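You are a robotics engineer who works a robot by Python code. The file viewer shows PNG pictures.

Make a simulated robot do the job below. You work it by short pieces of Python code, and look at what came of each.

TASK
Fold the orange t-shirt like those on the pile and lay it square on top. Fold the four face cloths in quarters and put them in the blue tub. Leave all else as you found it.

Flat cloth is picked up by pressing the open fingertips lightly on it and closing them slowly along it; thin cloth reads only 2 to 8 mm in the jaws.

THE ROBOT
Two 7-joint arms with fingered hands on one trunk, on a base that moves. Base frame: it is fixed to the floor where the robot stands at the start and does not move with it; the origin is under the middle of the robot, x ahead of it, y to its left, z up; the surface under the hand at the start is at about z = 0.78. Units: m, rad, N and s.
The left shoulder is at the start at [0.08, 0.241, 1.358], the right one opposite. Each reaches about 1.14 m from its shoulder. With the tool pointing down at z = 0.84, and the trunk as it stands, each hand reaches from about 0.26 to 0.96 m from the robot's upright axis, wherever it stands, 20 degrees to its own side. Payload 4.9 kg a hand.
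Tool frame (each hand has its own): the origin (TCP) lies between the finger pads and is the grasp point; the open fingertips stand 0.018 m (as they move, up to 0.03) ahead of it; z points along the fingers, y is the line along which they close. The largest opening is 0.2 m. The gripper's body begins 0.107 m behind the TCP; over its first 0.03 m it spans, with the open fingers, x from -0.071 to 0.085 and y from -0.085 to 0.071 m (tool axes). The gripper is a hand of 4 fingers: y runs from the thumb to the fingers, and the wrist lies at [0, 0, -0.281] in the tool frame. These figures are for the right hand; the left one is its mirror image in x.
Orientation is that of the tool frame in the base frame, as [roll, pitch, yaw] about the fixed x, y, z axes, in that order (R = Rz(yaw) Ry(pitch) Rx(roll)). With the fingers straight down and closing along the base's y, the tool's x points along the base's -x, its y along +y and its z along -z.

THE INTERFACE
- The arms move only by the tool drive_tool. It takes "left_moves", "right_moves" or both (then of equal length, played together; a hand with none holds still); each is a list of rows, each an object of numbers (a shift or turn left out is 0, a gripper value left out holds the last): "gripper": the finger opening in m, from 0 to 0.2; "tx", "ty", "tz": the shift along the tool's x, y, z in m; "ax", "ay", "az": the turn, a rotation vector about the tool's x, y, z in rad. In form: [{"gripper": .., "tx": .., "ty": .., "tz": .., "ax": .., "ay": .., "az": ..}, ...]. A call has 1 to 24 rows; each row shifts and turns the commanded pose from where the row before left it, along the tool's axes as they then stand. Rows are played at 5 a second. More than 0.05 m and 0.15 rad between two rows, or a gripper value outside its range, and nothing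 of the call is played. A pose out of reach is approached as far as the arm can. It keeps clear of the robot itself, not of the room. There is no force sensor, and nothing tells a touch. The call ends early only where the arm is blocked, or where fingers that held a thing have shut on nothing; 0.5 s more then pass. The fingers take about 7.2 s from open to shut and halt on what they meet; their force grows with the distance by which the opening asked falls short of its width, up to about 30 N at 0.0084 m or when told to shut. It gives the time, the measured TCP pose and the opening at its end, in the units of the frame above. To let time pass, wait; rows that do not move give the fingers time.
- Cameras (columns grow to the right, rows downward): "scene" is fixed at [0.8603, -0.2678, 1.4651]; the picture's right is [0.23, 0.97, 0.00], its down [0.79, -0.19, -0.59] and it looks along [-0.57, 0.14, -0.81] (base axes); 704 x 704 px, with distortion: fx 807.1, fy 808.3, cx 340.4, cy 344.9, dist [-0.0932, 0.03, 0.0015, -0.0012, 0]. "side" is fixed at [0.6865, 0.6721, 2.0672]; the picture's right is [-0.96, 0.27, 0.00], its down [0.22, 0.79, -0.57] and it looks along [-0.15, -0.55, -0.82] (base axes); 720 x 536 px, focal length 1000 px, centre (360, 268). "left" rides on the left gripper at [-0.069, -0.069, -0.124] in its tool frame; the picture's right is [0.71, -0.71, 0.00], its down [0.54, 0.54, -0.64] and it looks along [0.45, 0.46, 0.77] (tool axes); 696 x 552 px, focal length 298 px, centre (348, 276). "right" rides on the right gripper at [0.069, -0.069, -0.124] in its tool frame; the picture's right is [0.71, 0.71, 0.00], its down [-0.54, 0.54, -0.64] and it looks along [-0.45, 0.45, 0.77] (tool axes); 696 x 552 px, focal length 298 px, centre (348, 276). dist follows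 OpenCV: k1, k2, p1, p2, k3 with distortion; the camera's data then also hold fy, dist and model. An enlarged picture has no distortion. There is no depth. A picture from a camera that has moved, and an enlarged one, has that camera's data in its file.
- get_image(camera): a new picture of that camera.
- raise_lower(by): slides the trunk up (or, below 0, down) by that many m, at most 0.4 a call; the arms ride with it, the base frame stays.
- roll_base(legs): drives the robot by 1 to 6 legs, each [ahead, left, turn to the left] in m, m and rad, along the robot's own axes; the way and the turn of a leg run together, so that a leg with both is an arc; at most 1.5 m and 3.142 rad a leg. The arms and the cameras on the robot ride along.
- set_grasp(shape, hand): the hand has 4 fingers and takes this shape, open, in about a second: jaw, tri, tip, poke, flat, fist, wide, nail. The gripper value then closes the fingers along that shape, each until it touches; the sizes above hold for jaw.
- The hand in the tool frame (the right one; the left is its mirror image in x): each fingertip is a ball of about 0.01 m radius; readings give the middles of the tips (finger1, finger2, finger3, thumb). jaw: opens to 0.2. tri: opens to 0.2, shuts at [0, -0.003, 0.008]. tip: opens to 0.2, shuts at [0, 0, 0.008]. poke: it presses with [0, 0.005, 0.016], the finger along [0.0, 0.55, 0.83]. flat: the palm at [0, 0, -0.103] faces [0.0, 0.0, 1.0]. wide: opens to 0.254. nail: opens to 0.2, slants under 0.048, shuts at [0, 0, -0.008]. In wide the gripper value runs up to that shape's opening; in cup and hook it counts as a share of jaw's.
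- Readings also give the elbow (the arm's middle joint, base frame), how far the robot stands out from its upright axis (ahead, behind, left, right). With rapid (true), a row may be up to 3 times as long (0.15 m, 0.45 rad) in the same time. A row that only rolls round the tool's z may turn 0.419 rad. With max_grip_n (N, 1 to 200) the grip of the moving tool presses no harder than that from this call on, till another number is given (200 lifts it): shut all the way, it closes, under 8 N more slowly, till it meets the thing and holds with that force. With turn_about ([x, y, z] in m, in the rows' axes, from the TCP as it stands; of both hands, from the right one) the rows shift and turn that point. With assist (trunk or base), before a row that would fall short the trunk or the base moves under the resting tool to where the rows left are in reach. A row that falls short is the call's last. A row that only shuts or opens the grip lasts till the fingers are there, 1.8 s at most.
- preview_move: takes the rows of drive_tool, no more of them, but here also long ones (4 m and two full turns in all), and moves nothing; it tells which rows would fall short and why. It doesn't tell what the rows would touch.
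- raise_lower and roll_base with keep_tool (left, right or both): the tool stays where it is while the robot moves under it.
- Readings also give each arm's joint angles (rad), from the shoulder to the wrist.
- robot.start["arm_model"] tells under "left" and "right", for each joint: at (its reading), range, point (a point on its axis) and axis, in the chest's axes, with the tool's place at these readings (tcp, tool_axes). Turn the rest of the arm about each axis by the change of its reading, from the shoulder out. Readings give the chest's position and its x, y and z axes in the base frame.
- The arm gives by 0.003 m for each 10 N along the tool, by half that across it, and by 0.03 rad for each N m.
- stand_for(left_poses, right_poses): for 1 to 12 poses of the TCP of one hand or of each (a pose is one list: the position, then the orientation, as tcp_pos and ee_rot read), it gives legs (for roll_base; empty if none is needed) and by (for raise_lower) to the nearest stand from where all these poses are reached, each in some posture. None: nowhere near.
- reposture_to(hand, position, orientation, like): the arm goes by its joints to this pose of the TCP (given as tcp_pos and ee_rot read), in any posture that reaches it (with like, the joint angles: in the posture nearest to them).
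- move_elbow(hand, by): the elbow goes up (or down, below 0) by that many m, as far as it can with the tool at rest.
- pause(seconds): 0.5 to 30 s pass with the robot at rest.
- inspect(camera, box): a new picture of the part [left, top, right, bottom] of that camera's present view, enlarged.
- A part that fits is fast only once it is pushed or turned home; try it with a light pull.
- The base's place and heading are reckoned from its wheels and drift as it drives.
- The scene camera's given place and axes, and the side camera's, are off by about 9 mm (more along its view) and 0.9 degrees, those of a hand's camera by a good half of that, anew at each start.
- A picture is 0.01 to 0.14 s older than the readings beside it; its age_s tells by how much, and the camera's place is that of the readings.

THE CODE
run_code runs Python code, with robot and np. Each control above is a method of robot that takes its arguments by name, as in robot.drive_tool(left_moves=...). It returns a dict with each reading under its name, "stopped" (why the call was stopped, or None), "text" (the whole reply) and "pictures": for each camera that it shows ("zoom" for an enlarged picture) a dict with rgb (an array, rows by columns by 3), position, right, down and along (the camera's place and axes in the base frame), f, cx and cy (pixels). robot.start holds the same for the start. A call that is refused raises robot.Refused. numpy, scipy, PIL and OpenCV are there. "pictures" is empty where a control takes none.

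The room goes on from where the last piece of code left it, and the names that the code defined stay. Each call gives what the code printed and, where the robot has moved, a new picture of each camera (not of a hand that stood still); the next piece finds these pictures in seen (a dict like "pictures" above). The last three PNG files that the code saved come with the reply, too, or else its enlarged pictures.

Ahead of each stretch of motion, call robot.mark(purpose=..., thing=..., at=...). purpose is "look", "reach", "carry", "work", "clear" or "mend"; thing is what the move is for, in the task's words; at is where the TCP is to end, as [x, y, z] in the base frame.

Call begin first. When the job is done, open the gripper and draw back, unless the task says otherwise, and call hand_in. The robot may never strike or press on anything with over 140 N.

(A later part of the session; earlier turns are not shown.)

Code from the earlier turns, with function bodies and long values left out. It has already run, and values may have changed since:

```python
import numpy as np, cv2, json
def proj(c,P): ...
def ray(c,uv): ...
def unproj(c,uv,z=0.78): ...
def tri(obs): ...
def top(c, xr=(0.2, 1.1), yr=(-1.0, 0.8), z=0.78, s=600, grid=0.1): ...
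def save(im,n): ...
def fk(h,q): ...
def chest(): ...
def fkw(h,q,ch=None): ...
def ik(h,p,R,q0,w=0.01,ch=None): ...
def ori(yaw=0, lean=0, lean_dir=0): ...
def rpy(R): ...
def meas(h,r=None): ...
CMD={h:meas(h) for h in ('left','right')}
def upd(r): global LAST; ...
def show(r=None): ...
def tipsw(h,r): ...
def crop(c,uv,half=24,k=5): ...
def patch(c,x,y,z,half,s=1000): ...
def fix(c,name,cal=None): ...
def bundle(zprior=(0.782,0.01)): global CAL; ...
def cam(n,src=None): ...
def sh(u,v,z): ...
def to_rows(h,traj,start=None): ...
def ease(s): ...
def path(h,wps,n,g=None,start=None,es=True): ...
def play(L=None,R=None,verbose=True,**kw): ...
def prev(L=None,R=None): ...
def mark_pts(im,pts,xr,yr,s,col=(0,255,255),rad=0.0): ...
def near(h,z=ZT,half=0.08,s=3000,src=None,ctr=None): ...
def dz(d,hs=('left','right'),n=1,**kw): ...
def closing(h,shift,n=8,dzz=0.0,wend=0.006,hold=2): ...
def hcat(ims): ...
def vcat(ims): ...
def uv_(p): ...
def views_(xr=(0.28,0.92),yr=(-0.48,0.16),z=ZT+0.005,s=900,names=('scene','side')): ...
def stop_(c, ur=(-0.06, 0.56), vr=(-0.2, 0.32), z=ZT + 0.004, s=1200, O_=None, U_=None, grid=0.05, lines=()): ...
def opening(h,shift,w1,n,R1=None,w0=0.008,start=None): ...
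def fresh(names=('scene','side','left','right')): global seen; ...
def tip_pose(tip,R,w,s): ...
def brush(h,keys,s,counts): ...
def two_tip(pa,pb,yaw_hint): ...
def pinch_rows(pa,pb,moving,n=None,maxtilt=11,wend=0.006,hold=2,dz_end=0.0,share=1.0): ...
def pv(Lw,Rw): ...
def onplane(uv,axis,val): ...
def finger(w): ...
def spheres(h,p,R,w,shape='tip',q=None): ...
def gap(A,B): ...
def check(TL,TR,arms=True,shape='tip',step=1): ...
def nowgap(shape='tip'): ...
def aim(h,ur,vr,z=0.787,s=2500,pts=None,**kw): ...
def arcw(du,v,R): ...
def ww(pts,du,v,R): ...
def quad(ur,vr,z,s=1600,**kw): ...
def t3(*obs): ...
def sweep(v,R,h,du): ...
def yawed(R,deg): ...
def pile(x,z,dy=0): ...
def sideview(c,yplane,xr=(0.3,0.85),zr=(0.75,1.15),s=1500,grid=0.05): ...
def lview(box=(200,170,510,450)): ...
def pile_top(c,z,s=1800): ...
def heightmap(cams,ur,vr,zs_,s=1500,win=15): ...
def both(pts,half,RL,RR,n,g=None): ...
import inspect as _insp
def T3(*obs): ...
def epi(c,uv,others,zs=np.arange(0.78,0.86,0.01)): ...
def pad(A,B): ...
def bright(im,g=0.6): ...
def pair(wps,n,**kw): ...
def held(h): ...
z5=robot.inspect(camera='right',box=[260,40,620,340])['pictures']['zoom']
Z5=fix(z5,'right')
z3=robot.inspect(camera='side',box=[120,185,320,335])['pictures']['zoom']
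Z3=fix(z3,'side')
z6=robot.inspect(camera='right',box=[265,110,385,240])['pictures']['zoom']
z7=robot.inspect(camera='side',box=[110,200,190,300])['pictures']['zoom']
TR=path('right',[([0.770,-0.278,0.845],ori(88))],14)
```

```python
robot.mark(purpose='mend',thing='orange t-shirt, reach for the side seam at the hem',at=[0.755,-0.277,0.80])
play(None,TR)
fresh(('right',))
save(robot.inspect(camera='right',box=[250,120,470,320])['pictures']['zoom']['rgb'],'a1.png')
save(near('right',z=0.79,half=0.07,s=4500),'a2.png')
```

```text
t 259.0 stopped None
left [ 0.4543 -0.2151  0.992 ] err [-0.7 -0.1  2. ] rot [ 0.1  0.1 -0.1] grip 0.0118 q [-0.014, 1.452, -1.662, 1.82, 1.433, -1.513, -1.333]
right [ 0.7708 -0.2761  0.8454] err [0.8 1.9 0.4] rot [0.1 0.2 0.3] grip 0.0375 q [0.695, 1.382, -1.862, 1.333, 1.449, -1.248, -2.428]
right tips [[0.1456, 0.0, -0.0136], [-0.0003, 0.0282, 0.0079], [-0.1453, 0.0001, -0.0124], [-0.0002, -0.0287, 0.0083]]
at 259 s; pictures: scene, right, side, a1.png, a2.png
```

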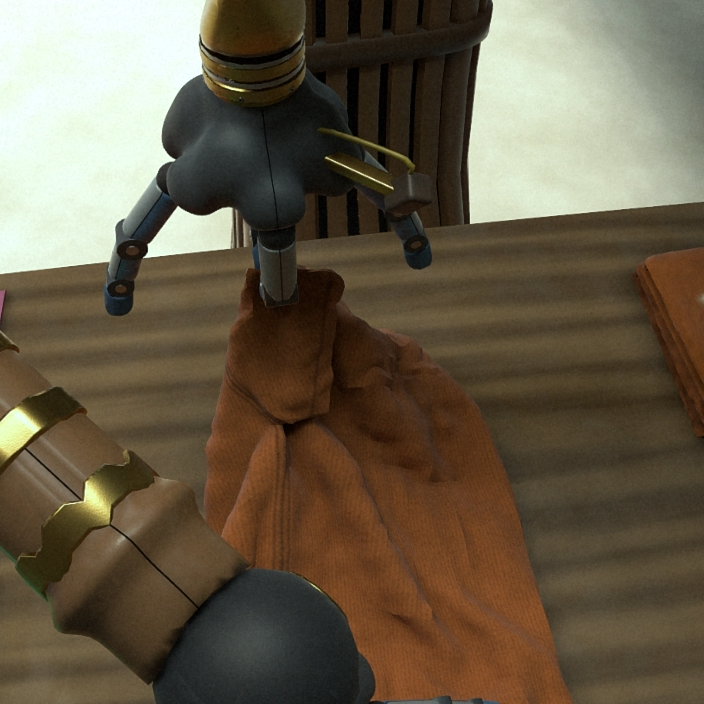

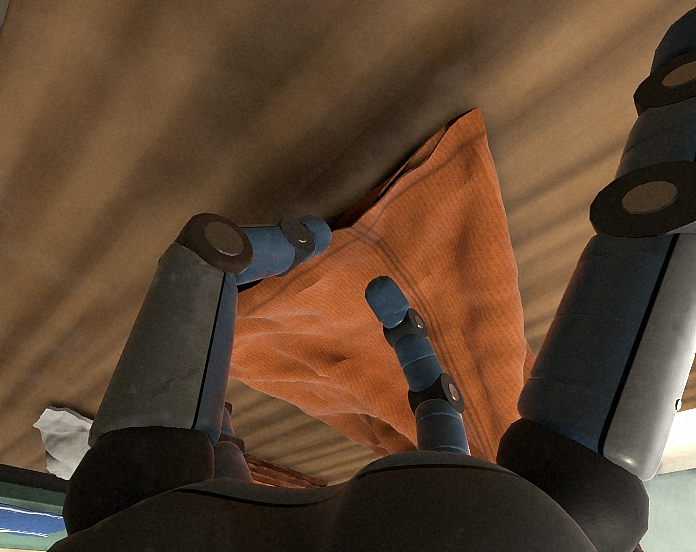

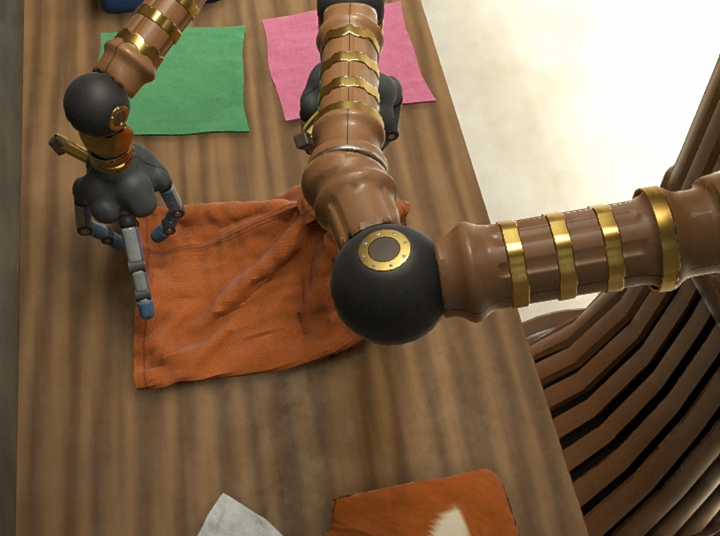

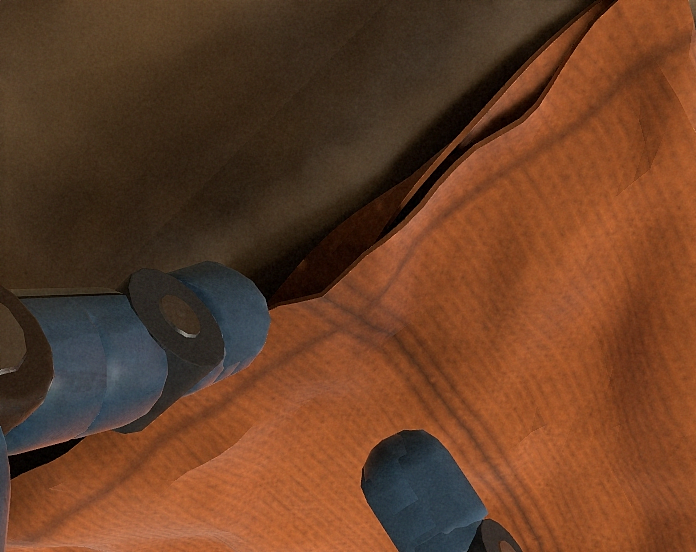

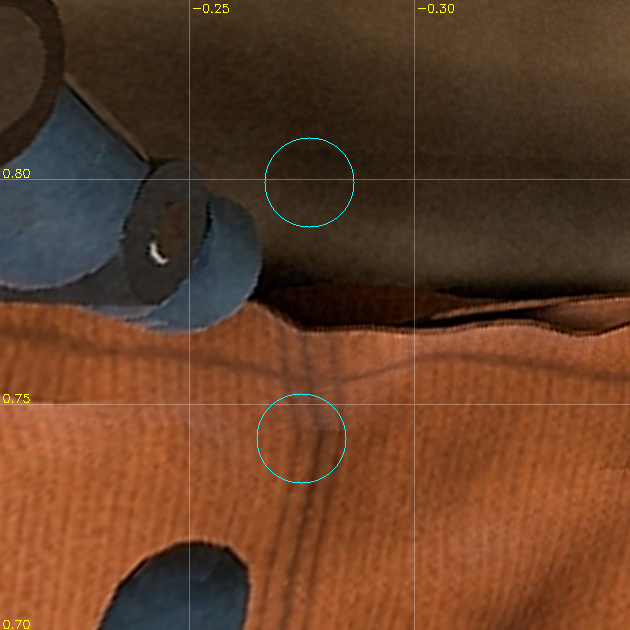

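```python
pb=np.array([0.742,-0.2775,0.7912]); pa=np.array([0.797,-0.279,0.7968])   # finger2 inside, thumb outside
p0,R0,w0=two_tip(pa,pb,0)
TR=path('right',[(p0,R0)],4)+pinch_rows(pa,pb,'a',n=8)
robot.mark(purpose='mend',thing='orange t-shirt, pinch the side seam at the hem',at=list(map(float,p0)))
play(None,TR)
if held('right'):
    TR=path('right',[([0.75,-0.275,0.875],ori(88))],5)
    play(None,TR)
    fresh(('right',)); save(robot.inspect(camera='right',box=[200,80,520,350])['pictures']['zoom']['rgb'],'a1.png')
```

```text
t 262.2 stopped None
left [ 0.4543 -0.2152  0.992 ] err [-0.7 -0.2  2. ] rot [ 0.1  0.1 -0.1] grip 0.0118 q [-0.014, 1.454, -1.66, 1.82, 1.435, -1.515, -1.333]
right [ 0.7534 -0.2761  0.8017] err [ 0.2  1.7 -0.5] rot [-0.1  0.1  0.3] grip 0.0133 q [0.796, 1.344, -1.955, 1.527, 1.176, -1.066, -2.227]
right tips [[0.1161, 0.0001, 0.0057], [0.0, 0.0067, 0.0019], [-0.1236, 0.0007, 0.0038], [-0.0003, -0.0096, 0.0044]]
t 264.0 stopped None
left [ 0.4543 -0.2151  0.9921] err [-0.7 -0.1  2.1] rot [ 0.1  0.1 -0.1] grip 0.0118 q [-0.014, 1.454, -1.66, 1.82, 1.435, -1.515, -1.333]
right [ 0.7497 -0.2734  0.8754] err [-0.3  1.6  0.4] rot [-0.1 -0.   0.2] grip 0.0127 q [0.742, 1.431, -1.861, 1.457, 1.457, -1.269, -2.356]
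right tips [[0.1161, 0.0001, 0.0057], [-0.0007, 0.0049, 0.001], [-0.1236, 0.0007, 0.0038], [-0.0003, -0.0096, 0.0044]]
at 264 s; pictures: scene, right, side, a1.png
```

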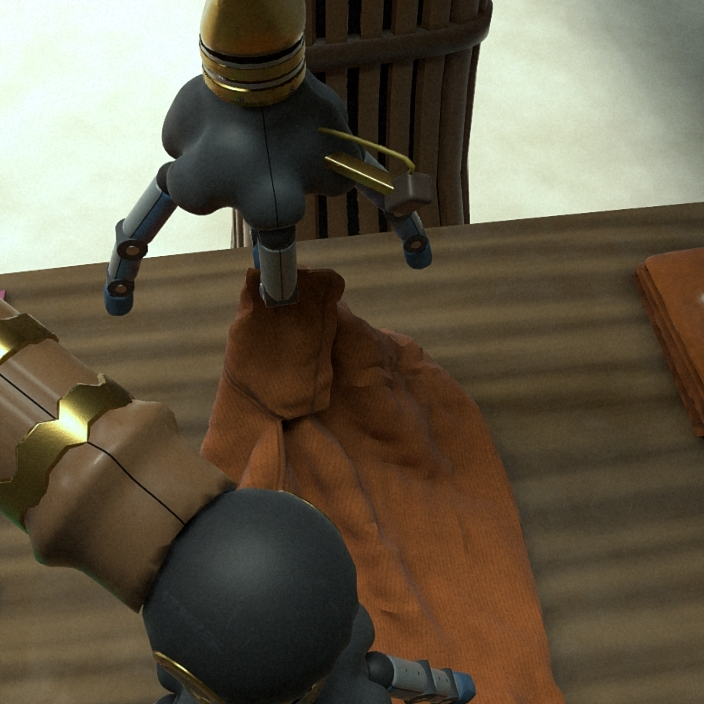

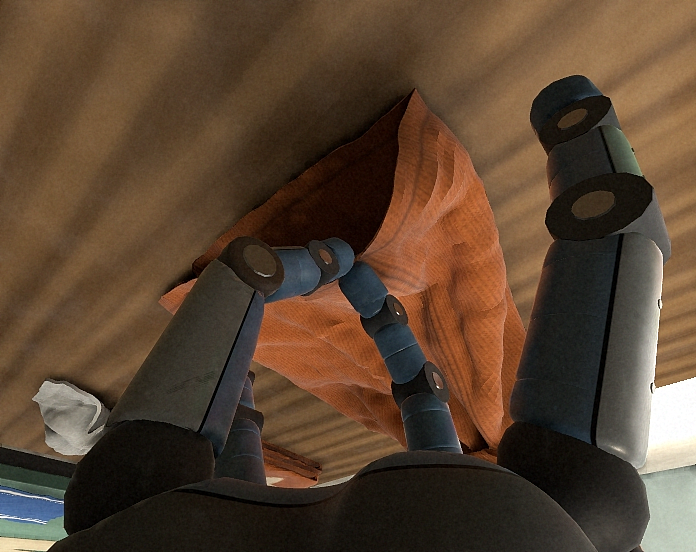

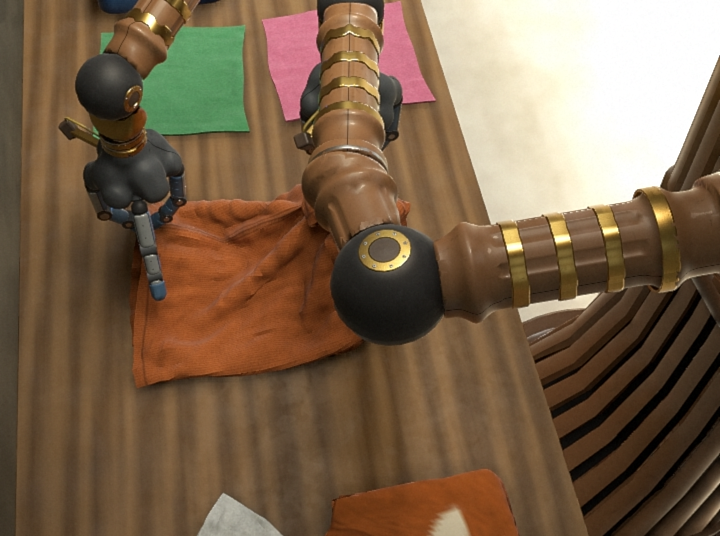

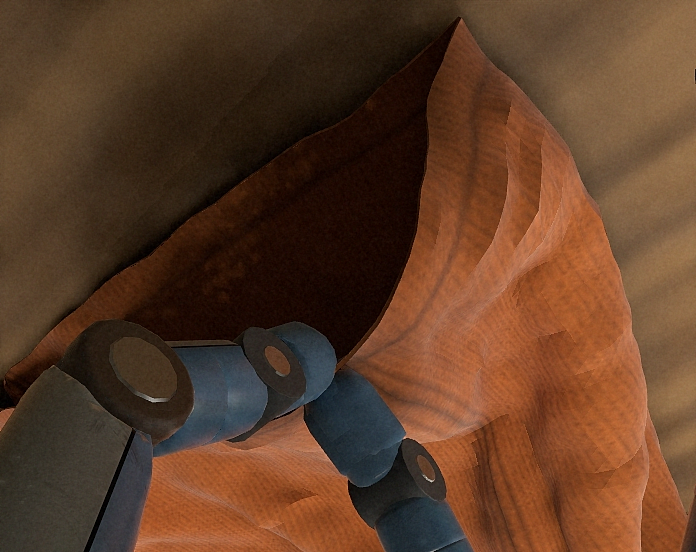

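```python
n=20
TL=path('left',[([0.435,-0.15,1.06],ori(92)),([0.425,-0.03,1.20],ori(95)),([0.425,0.075,1.325],ori(95))],n)
TR=path('right',[([0.775,-0.19,1.00],ori(88)),([0.79,-0.06,1.17],ori(86)),([0.792,0.045,1.305],ori(85))],n)
print([round(float(np.linalg.norm(a[0]-b[0])),3) for a,b in zip(TL,TR)])
g_=check(TL,TR,step=2); r=prev(TL,TR)
if 'every row' in r['text'] and g_>20:
    robot.mark(purpose='mend',thing='orange t-shirt, hang it by its right side',at=[0.425,0.075,1.325])
    play(TL,TR)
```

```text
[0.326, 0.331, 0.338, 0.344, 0.35, 0.355, 0.359, 0.362, 0.365, 0.368, 0.37, 0.371, 0.371, 0.37, 0.37, 0.37, 0.369, 0.369, 0.369, 0.369]
gaps mm [127, 142, 153, 166, 170, 173, 172, 163, 153, 145, 141] q {'left': array([ 0.6052,  1.7485, -1.0051,  2.2259,  2.0772, -1.8872, -1.2995]), 'right': array([ 0.1071,  1.8843, -1.5461,  0.9737,  1.8194, -1.764 , -2.1595])}
every row is in reach
left fingertips at the last pose, as now bent (base frame): [[0.414, 0.192, 1.319], [0.415, 0.075, 1.32], [0.435, -0.038, 1.32], [0.435, 0.077, 1.32]]
right fingertips at the last pose, as now bent (base frame): [[0.782, -0.068, 1.298], [0.787, 0.046, 1.303], [0.801, 0.172, 1.301], [0.802, 0.047, 1.298]]
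t 271.9 stopped None
left [0.425  0.0776 1.3262] err [0.  2.6 1.2] rot [-0.3  0.1  0.2] grip 0.0118 q [0.686, 1.862, -1.059, 2.232, 2.122, -1.761, -1.372]
right [0.7915 0.0484 1.3042] err [-0.5  3.4 -0.8] rot [-0.2 -0.1  0.2] grip 0.0124 q [0.105, 1.881, -1.539, 0.984, 1.812, -1.766, -2.152]
left tips [[-0.1154, 0.0002, 0.0064], [-0.0003, 0.0104, 0.0052], [0.1152, -0.0002, 0.0061], [-0.0003, -0.01, 0.0048]]
right tips [[0.1161, 0.0001, 0.0057], [0.0018, 0.0035, 0.0004], [-0.1236, 0.0007, 0.0038], [-0.0004, -0.0113, 0.0065]]
at 272 s; pictures: scene, right, left, side
```

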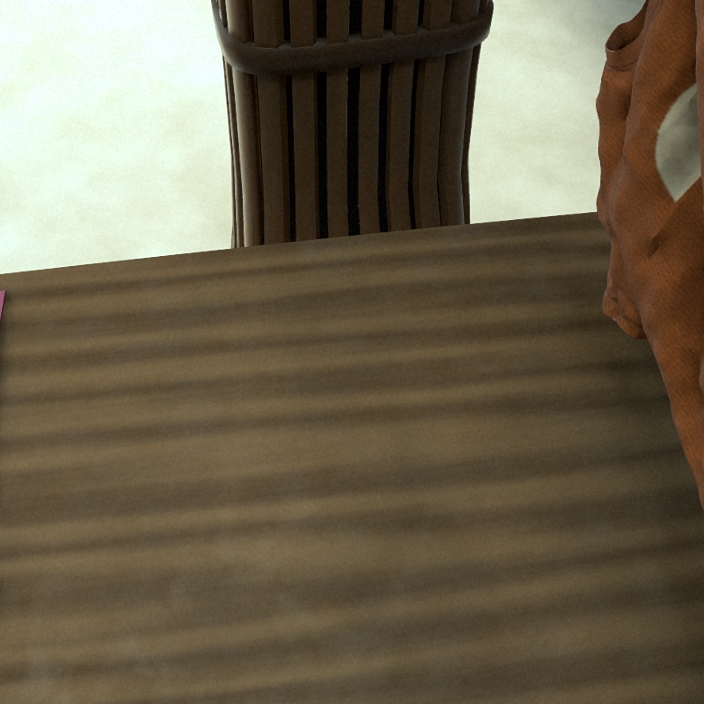

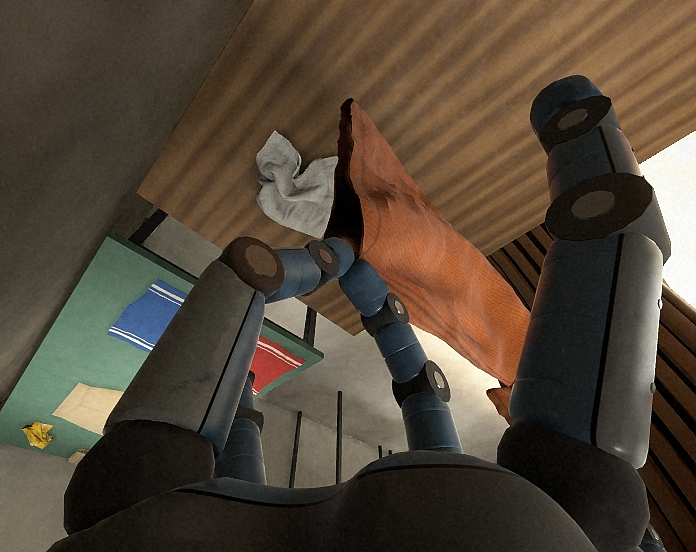

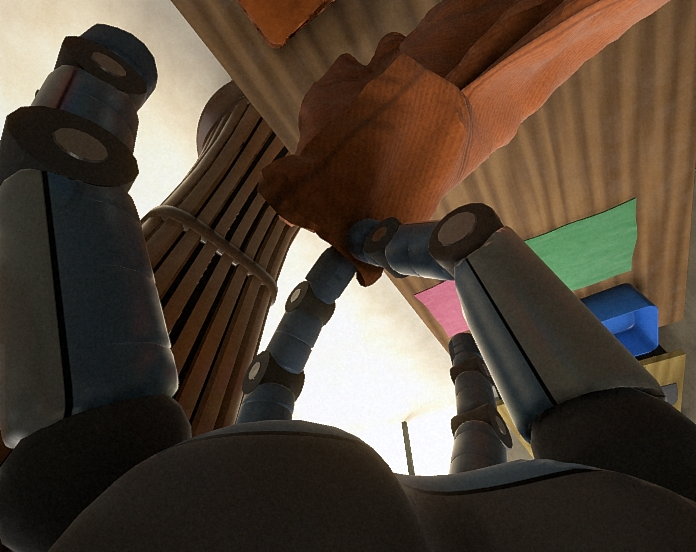

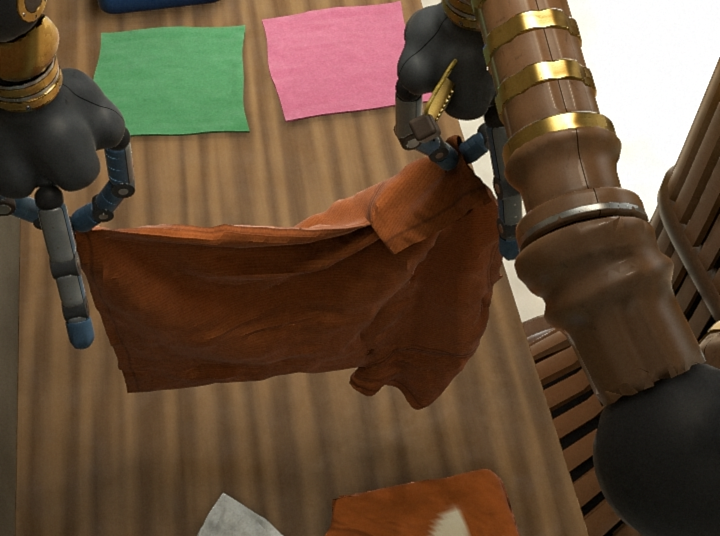

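```python
HIGH2=dict(seen)
z3=robot.inspect(camera='side',box=[300,150,540,420])['pictures']['zoom']; Z3=fix(z3,'side')
z1=robot.inspect(camera='scene',box=[504,0,704,380])['pictures']['zoom']; Z1=fix(z1,'scene')
z5=robot.inspect(camera='right',box=[230,110,370,250])['pictures']['zoom']; WH1=fix(z5,'right')
z6=robot.inspect(camera='right',box=[0,230,340,470])['pictures']['zoom']
save(hcat([bright(z3['rgb'],0.65),bright(z1['rgb'],0.65)]),'a1.png'); save(z5['rgb'],'a2.png'); save(z6['rgb'],'a3.png')
```

```text
at 274 s; pictures: a1.png, a2.png, a3.png
```

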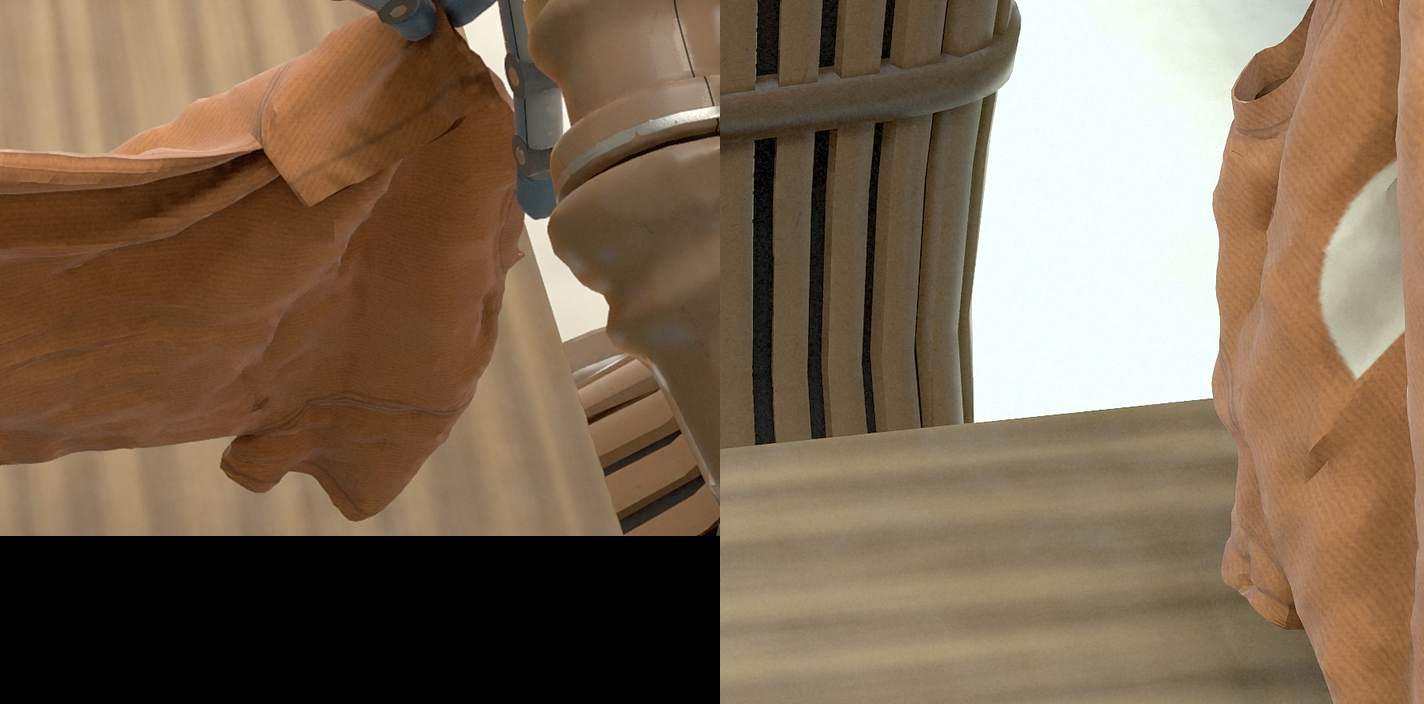

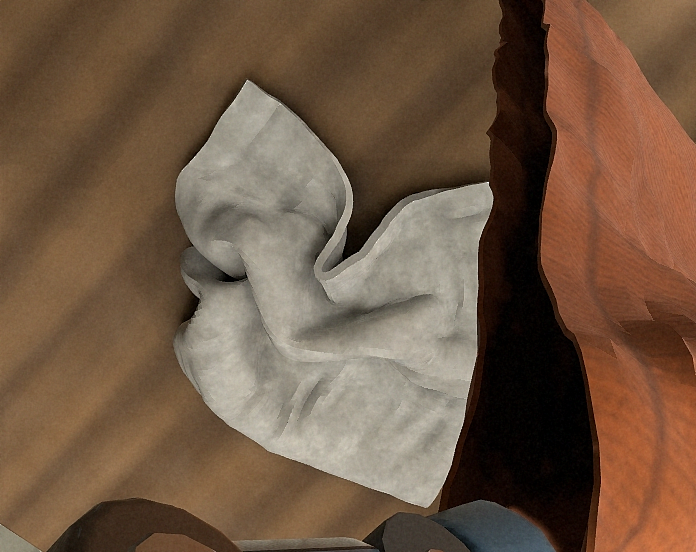

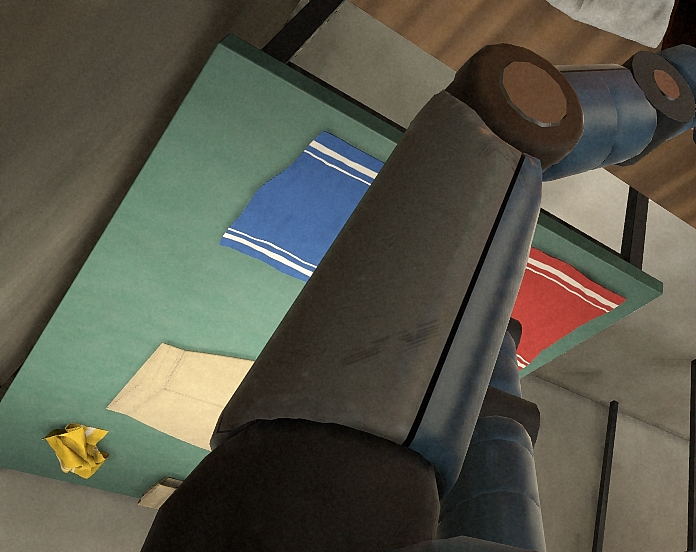

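```python
n=24
TL=path('left',[([0.425,0.07,1.265],ori(95)),([0.425,-0.005,1.165],ori(95)),([0.425,-0.17,0.995],ori(95)),([0.42,-0.30,0.875],ori(97)),([0.415,-0.36,0.825],ori(98))],n)
TR=path('right',[([0.792,0.043,1.245],ori(85)),([0.792,-0.015,1.15],ori(85)),([0.792,-0.175,0.99],ori(85)),([0.79,-0.305,0.87],ori(85)),([0.787,-0.368,0.822],ori(85))],n)
print([round(float(np.linalg.norm(a[0]-b[0])),3) for a,b in zip(TL,TR)])
g_=check(TL,TR,step=2); r=prev(TL,TR)
if 'every row' in r['text'] and g_>20:
    robot.mark(purpose='mend',thing='orange t-shirt, lay it flat face down',at=[0.415,-0.36,0.825])
    play(TL,TR)
```

```text
[0.369, 0.369, 0.368, 0.368, 0.368, 0.368, 0.368, 0.368, 0.368, 0.368, 0.368, 0.368, 0.367, 0.367, 0.367, 0.368, 0.368, 0.369, 0.37, 0.37, 0.371, 0.371, 0.372, 0.372]
gaps mm [148, 165, 179, 183, 177, 156, 135, 118, 106, 99, 95, 89, 86] q {'left': array([-0.4139,  1.2993, -1.7969,  1.3042,  1.3586, -1.2901, -1.2223]), 'right': array([ 0.752 ,  1.359 , -1.8765,  1.1769,  1.4852, -1.209 , -2.5813])}
every row is in reach
left fingertips at the last pose, as now bent (base frame): [[0.398, -0.245, 0.82], [0.405, -0.362, 0.822], [0.431, -0.474, 0.821], [0.425, -0.359, 0.822]]
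right fingertips at the last pose, as now bent (base frame): [[0.778, -0.482, 0.817], [0.783, -0.368, 0.821], [0.798, -0.242, 0.819], [0.798, -0.368, 0.816]]
t 279.6 stopped None
left [ 0.4143 -0.3603  0.8271] err [-0.7 -0.3  2.1] rot [-0.1 -0.1 -0.1] grip 0.0118 q [-0.407, 1.312, -1.812, 1.328, 1.363, -1.279, -1.206]
right [ 0.7871 -0.3663  0.8225] err [0.1 1.7 0.5] rot [-0.1  0.1  0.3] grip 0.0124 q [0.75, 1.358, -1.871, 1.189, 1.473, -1.216, -2.571]
left tips [[-0.1154, 0.0002, 0.0064], [-0.0003, 0.0104, 0.0052], [0.1152, -0.0002, 0.0061], [-0.0003, -0.01, 0.0048]]
right tips [[0.1161, 0.0001, 0.0057], [0.0018, 0.0035, 0.0004], [-0.1236, 0.0007, 0.0038], [-0.0004, -0.0113, 0.0065]]
at 280 s; pictures: scene, right, left, side
```

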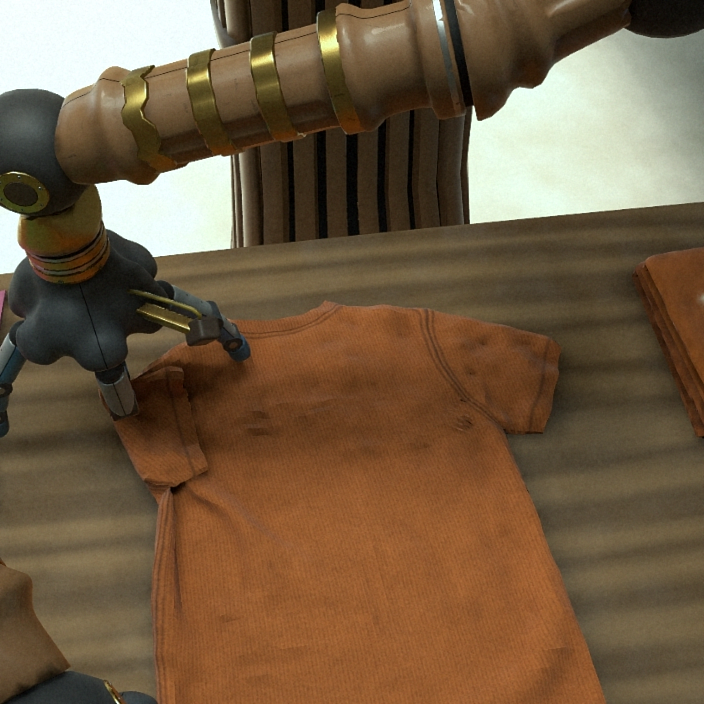

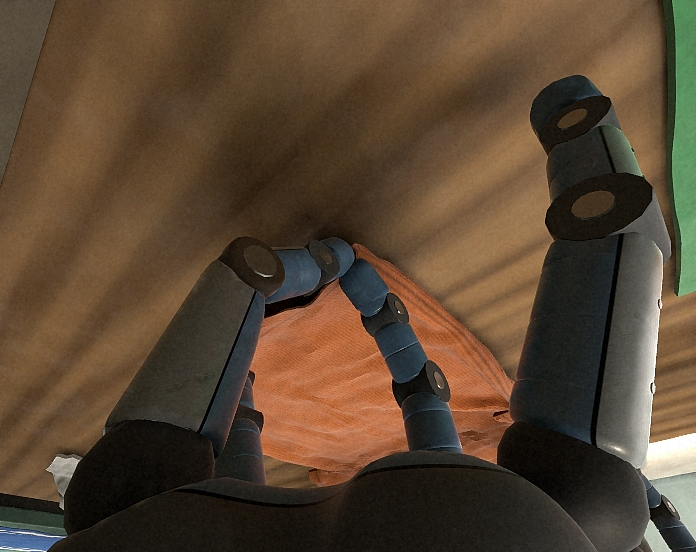

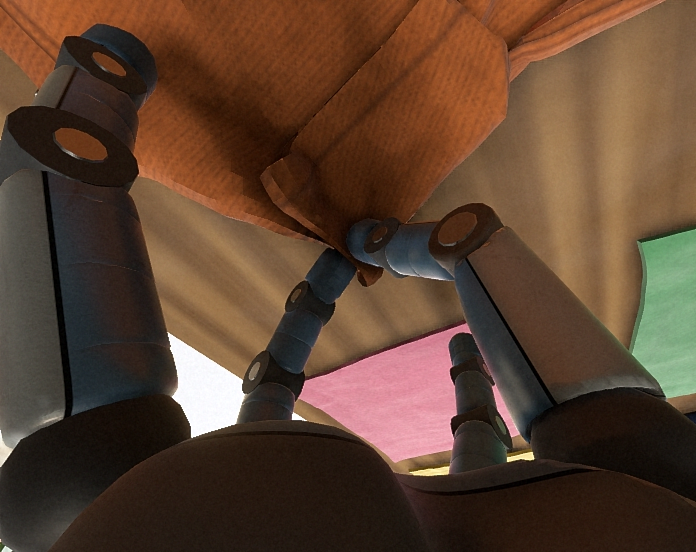

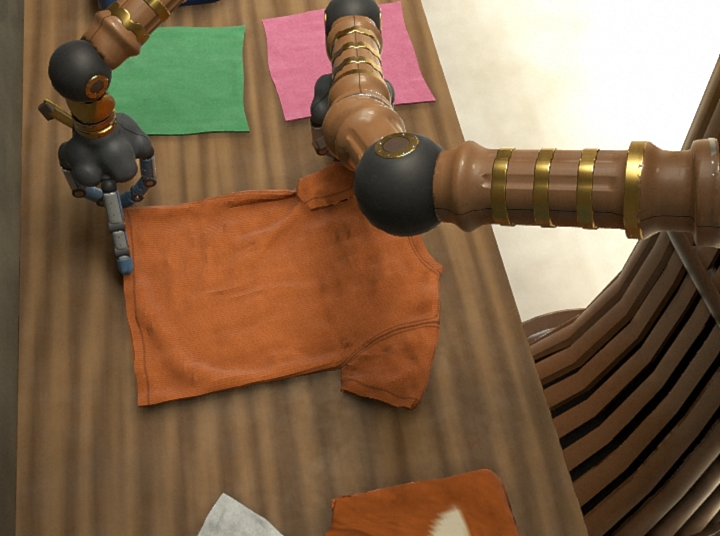

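```python
save(hcat([top(cam('scene'),(0.28,0.88),(-0.44,0.14),0.786,1250,0.05),top(cam('side'),(0.28,0.88),(-0.44,0.14),0.786,1250,0.05)]),'a1.png')
z1=robot.inspect(camera='scene',box=[90,270,400,530])['pictures']['zoom']; Z1=fix(z1,'scene')
save(bright(z1['rgb'],0.8),'a2.png')
```

```text
at 280 s; pictures: a1.png, a2.png
```

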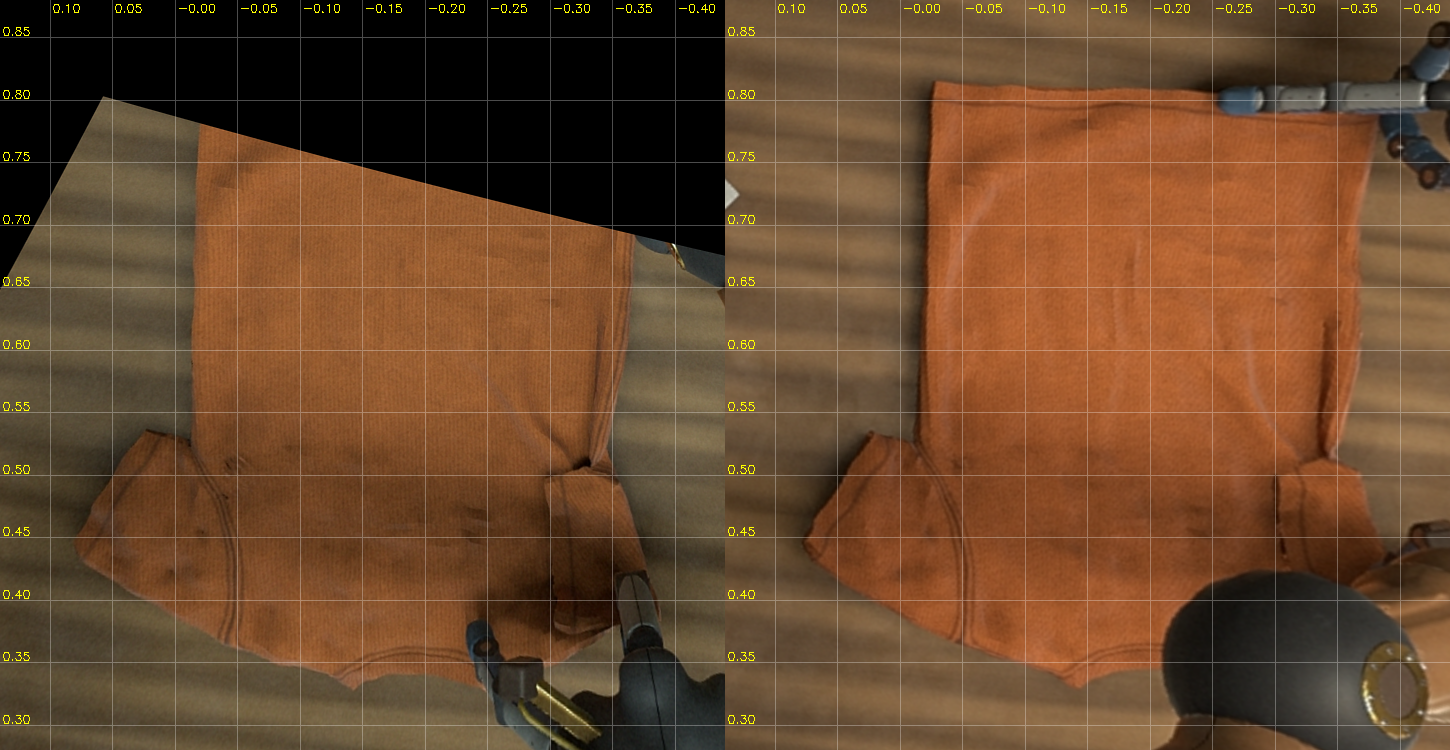

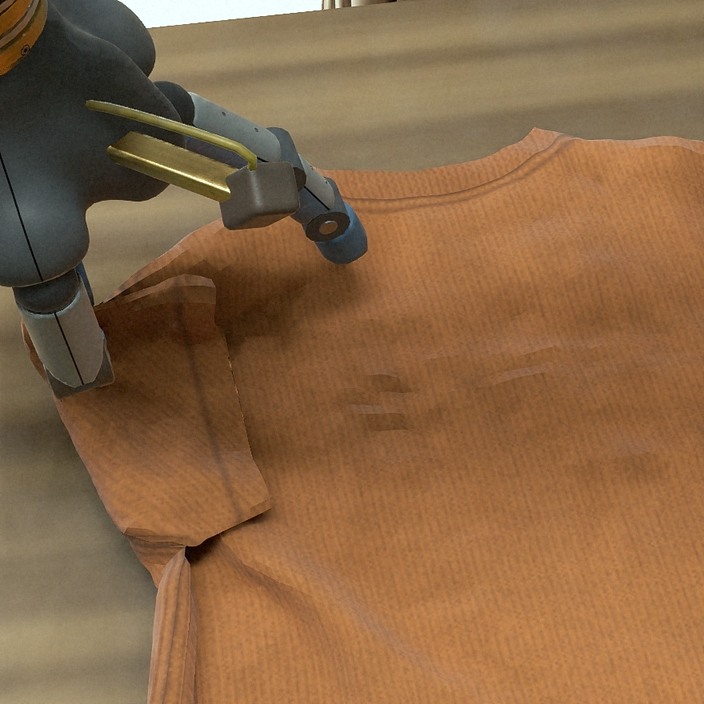

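```python
O=np.array([0.33,-0.195]); hd=np.radians(-1.0); U=np.array([np.cos(hd),np.sin(hd)]); V=np.array([U[1],-U[0]]); U3=np.r_[U,0]; V3=np.r_[V,0]
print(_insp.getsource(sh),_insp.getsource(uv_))
print(uv_(CMD['left'][0]),uv_(CMD['right'][0]))
n=12
TL=path('left',[(sh(0.080,0.135,0.853),ori(92)),(sh(0.076,0.095,0.864),ori(82)),(sh(0.074,0.05,0.85),ori(73)),(sh(0.073,0.018,0.818),ori(67))],n)
TR=path('right',[(sh(0.459,0.137,0.853),ori(87)),(sh(0.458,0.095,0.864),ori(88)),(sh(0.457,0.05,0.85),ori(89)),(sh(0.457,0.02,0.816),ori(89))],n)
g_=check(TL,TR,step=2); r=prev(TL,TR)
if 'every row' in r['text'] and g_>20:
    robot.mark(purpose='work',thing='orange t-shirt, fold the right side over',at=list(map(float,TL[-1][0])))
    play(TL,TR)
    save(quad((-0.03,0.53),(-0.3,0.2),0.79,s=1200,lines=(0.096,0,-0.096)),'a1.png')
```

```text
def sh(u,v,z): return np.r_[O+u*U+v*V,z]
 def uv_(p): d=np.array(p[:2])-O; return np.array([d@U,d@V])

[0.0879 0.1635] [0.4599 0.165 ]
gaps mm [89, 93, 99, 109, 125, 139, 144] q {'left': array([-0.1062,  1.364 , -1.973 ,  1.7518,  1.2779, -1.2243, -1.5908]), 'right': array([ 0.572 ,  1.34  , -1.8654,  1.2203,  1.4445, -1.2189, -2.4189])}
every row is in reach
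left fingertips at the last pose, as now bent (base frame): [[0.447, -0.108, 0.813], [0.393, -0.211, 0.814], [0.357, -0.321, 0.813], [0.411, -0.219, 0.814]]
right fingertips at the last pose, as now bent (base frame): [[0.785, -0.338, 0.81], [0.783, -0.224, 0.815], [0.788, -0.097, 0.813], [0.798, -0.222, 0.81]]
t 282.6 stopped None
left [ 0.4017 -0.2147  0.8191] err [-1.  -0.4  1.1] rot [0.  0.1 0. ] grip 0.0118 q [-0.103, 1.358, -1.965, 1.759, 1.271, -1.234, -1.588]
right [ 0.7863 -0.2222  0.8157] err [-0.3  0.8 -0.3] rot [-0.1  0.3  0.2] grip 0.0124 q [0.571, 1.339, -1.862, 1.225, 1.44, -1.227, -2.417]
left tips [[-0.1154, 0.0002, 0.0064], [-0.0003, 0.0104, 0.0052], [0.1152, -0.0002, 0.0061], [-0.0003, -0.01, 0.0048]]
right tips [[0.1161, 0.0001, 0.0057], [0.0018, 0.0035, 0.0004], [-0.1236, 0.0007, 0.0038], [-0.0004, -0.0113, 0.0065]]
at 283 s; pictures: scene, right, left, side, a1.png
```

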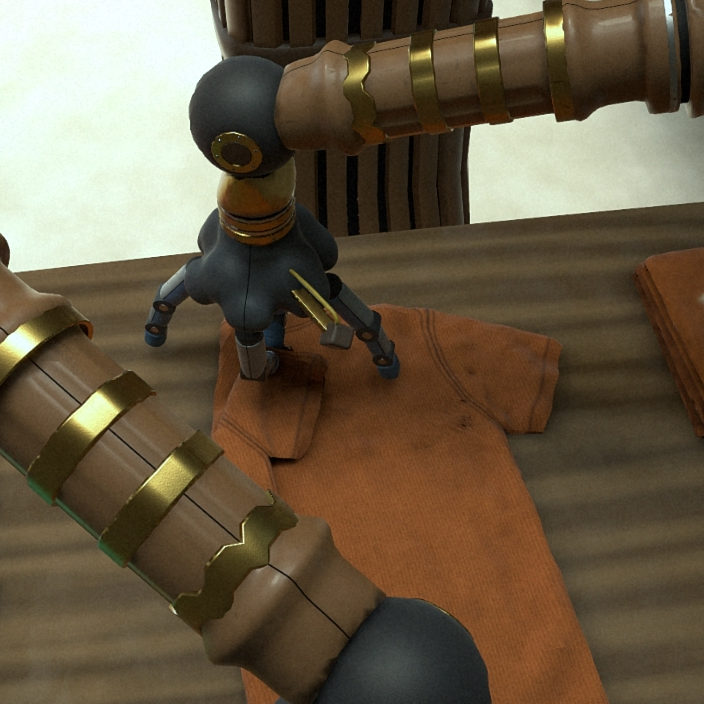

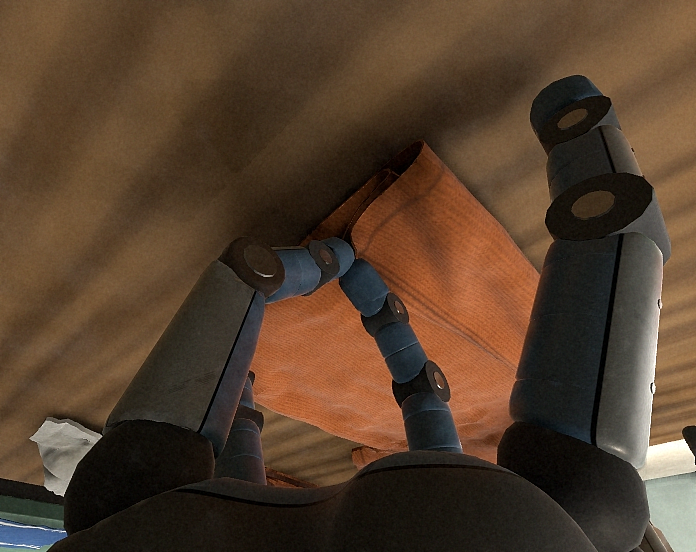

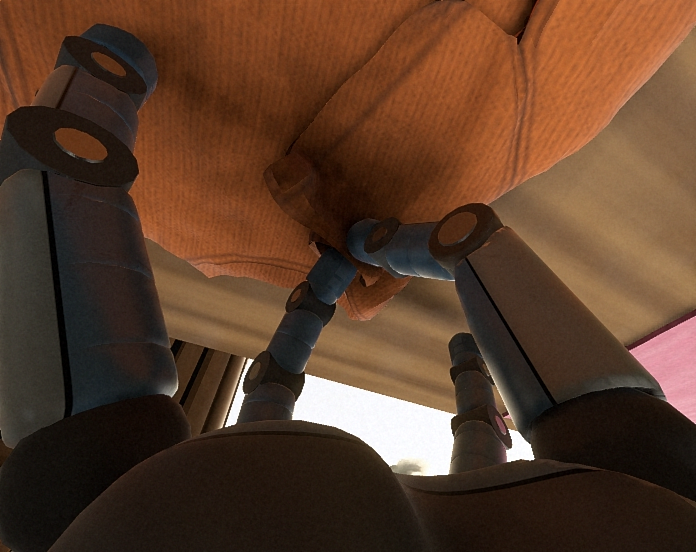

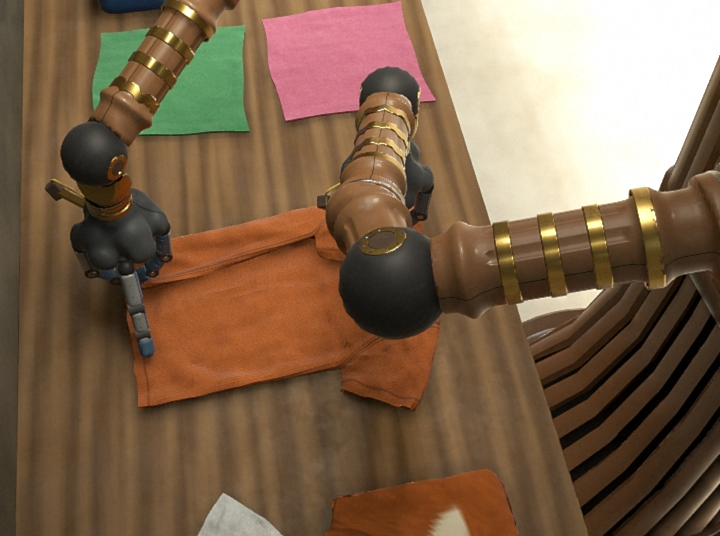

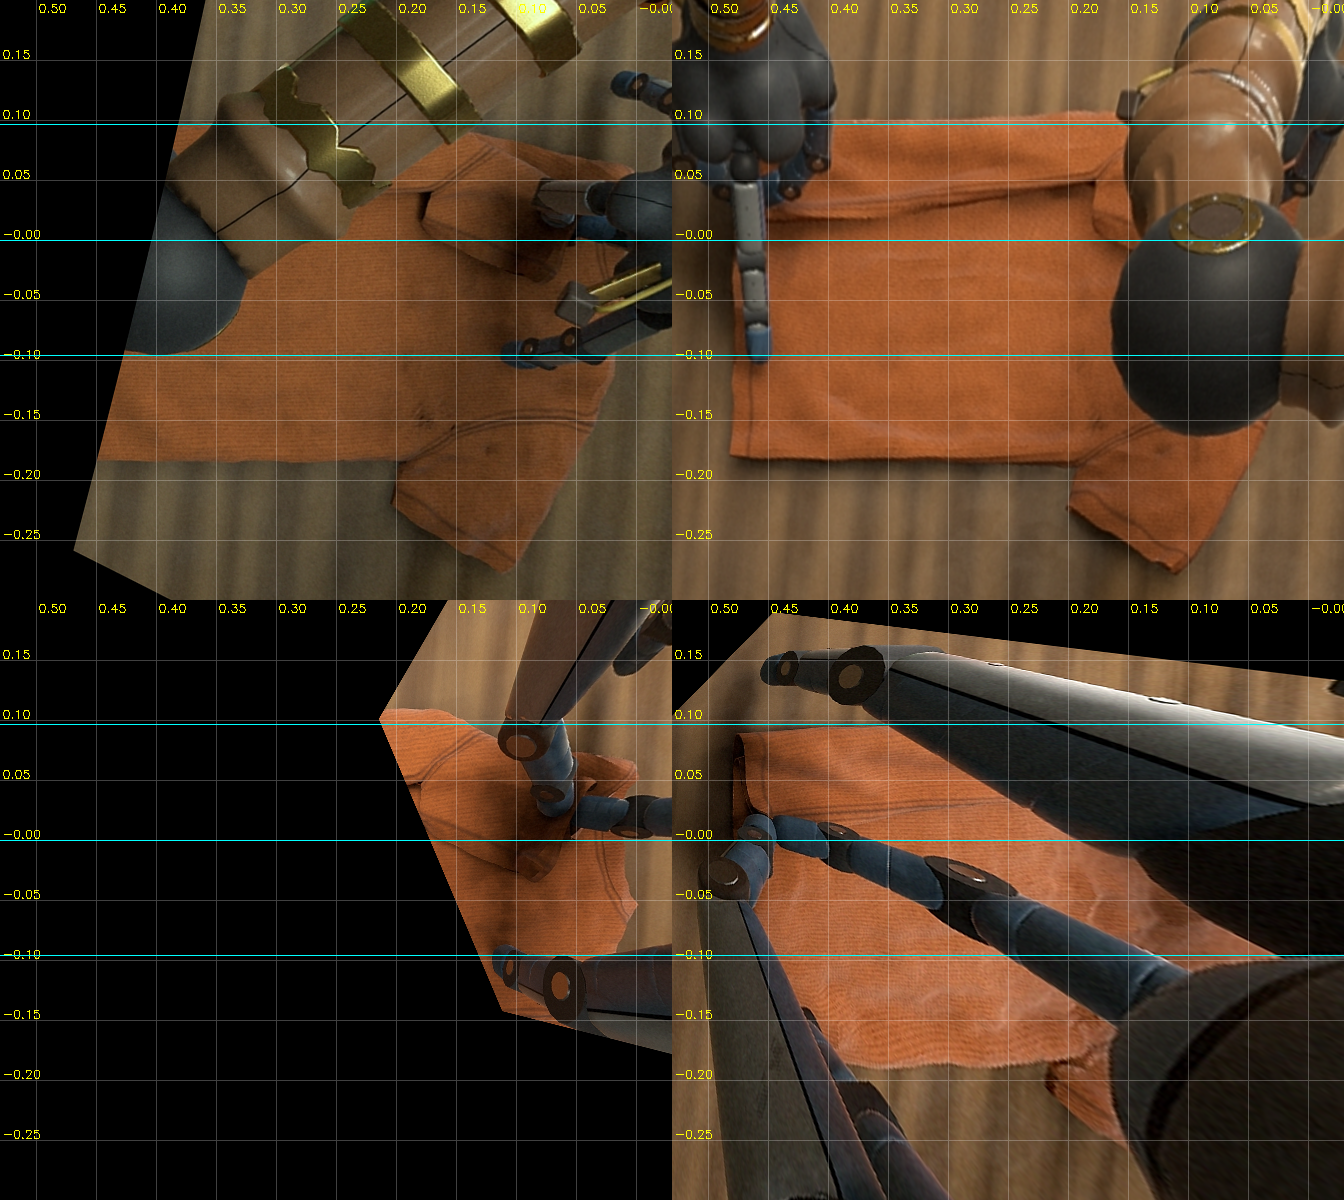

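```python
TL=path('left',[(sh(0.070,0.052,0.816),ori(67))],4)
TR=path('right',[(sh(0.458,0.024,0.810),ori(89))],4)
robot.mark(purpose='work',thing='orange t-shirt, fold the right side over',at=list(map(float,TL[-1][0])))
play(TL,TR,verbose=False)
save(quad((-0.05,0.27),(-0.1,0.16),0.795,s=2200,lines=(0.096,0,-0.096)),'a1.png')
```

```text
at 286 s; pictures: scene, right, left, side, a1.png
```

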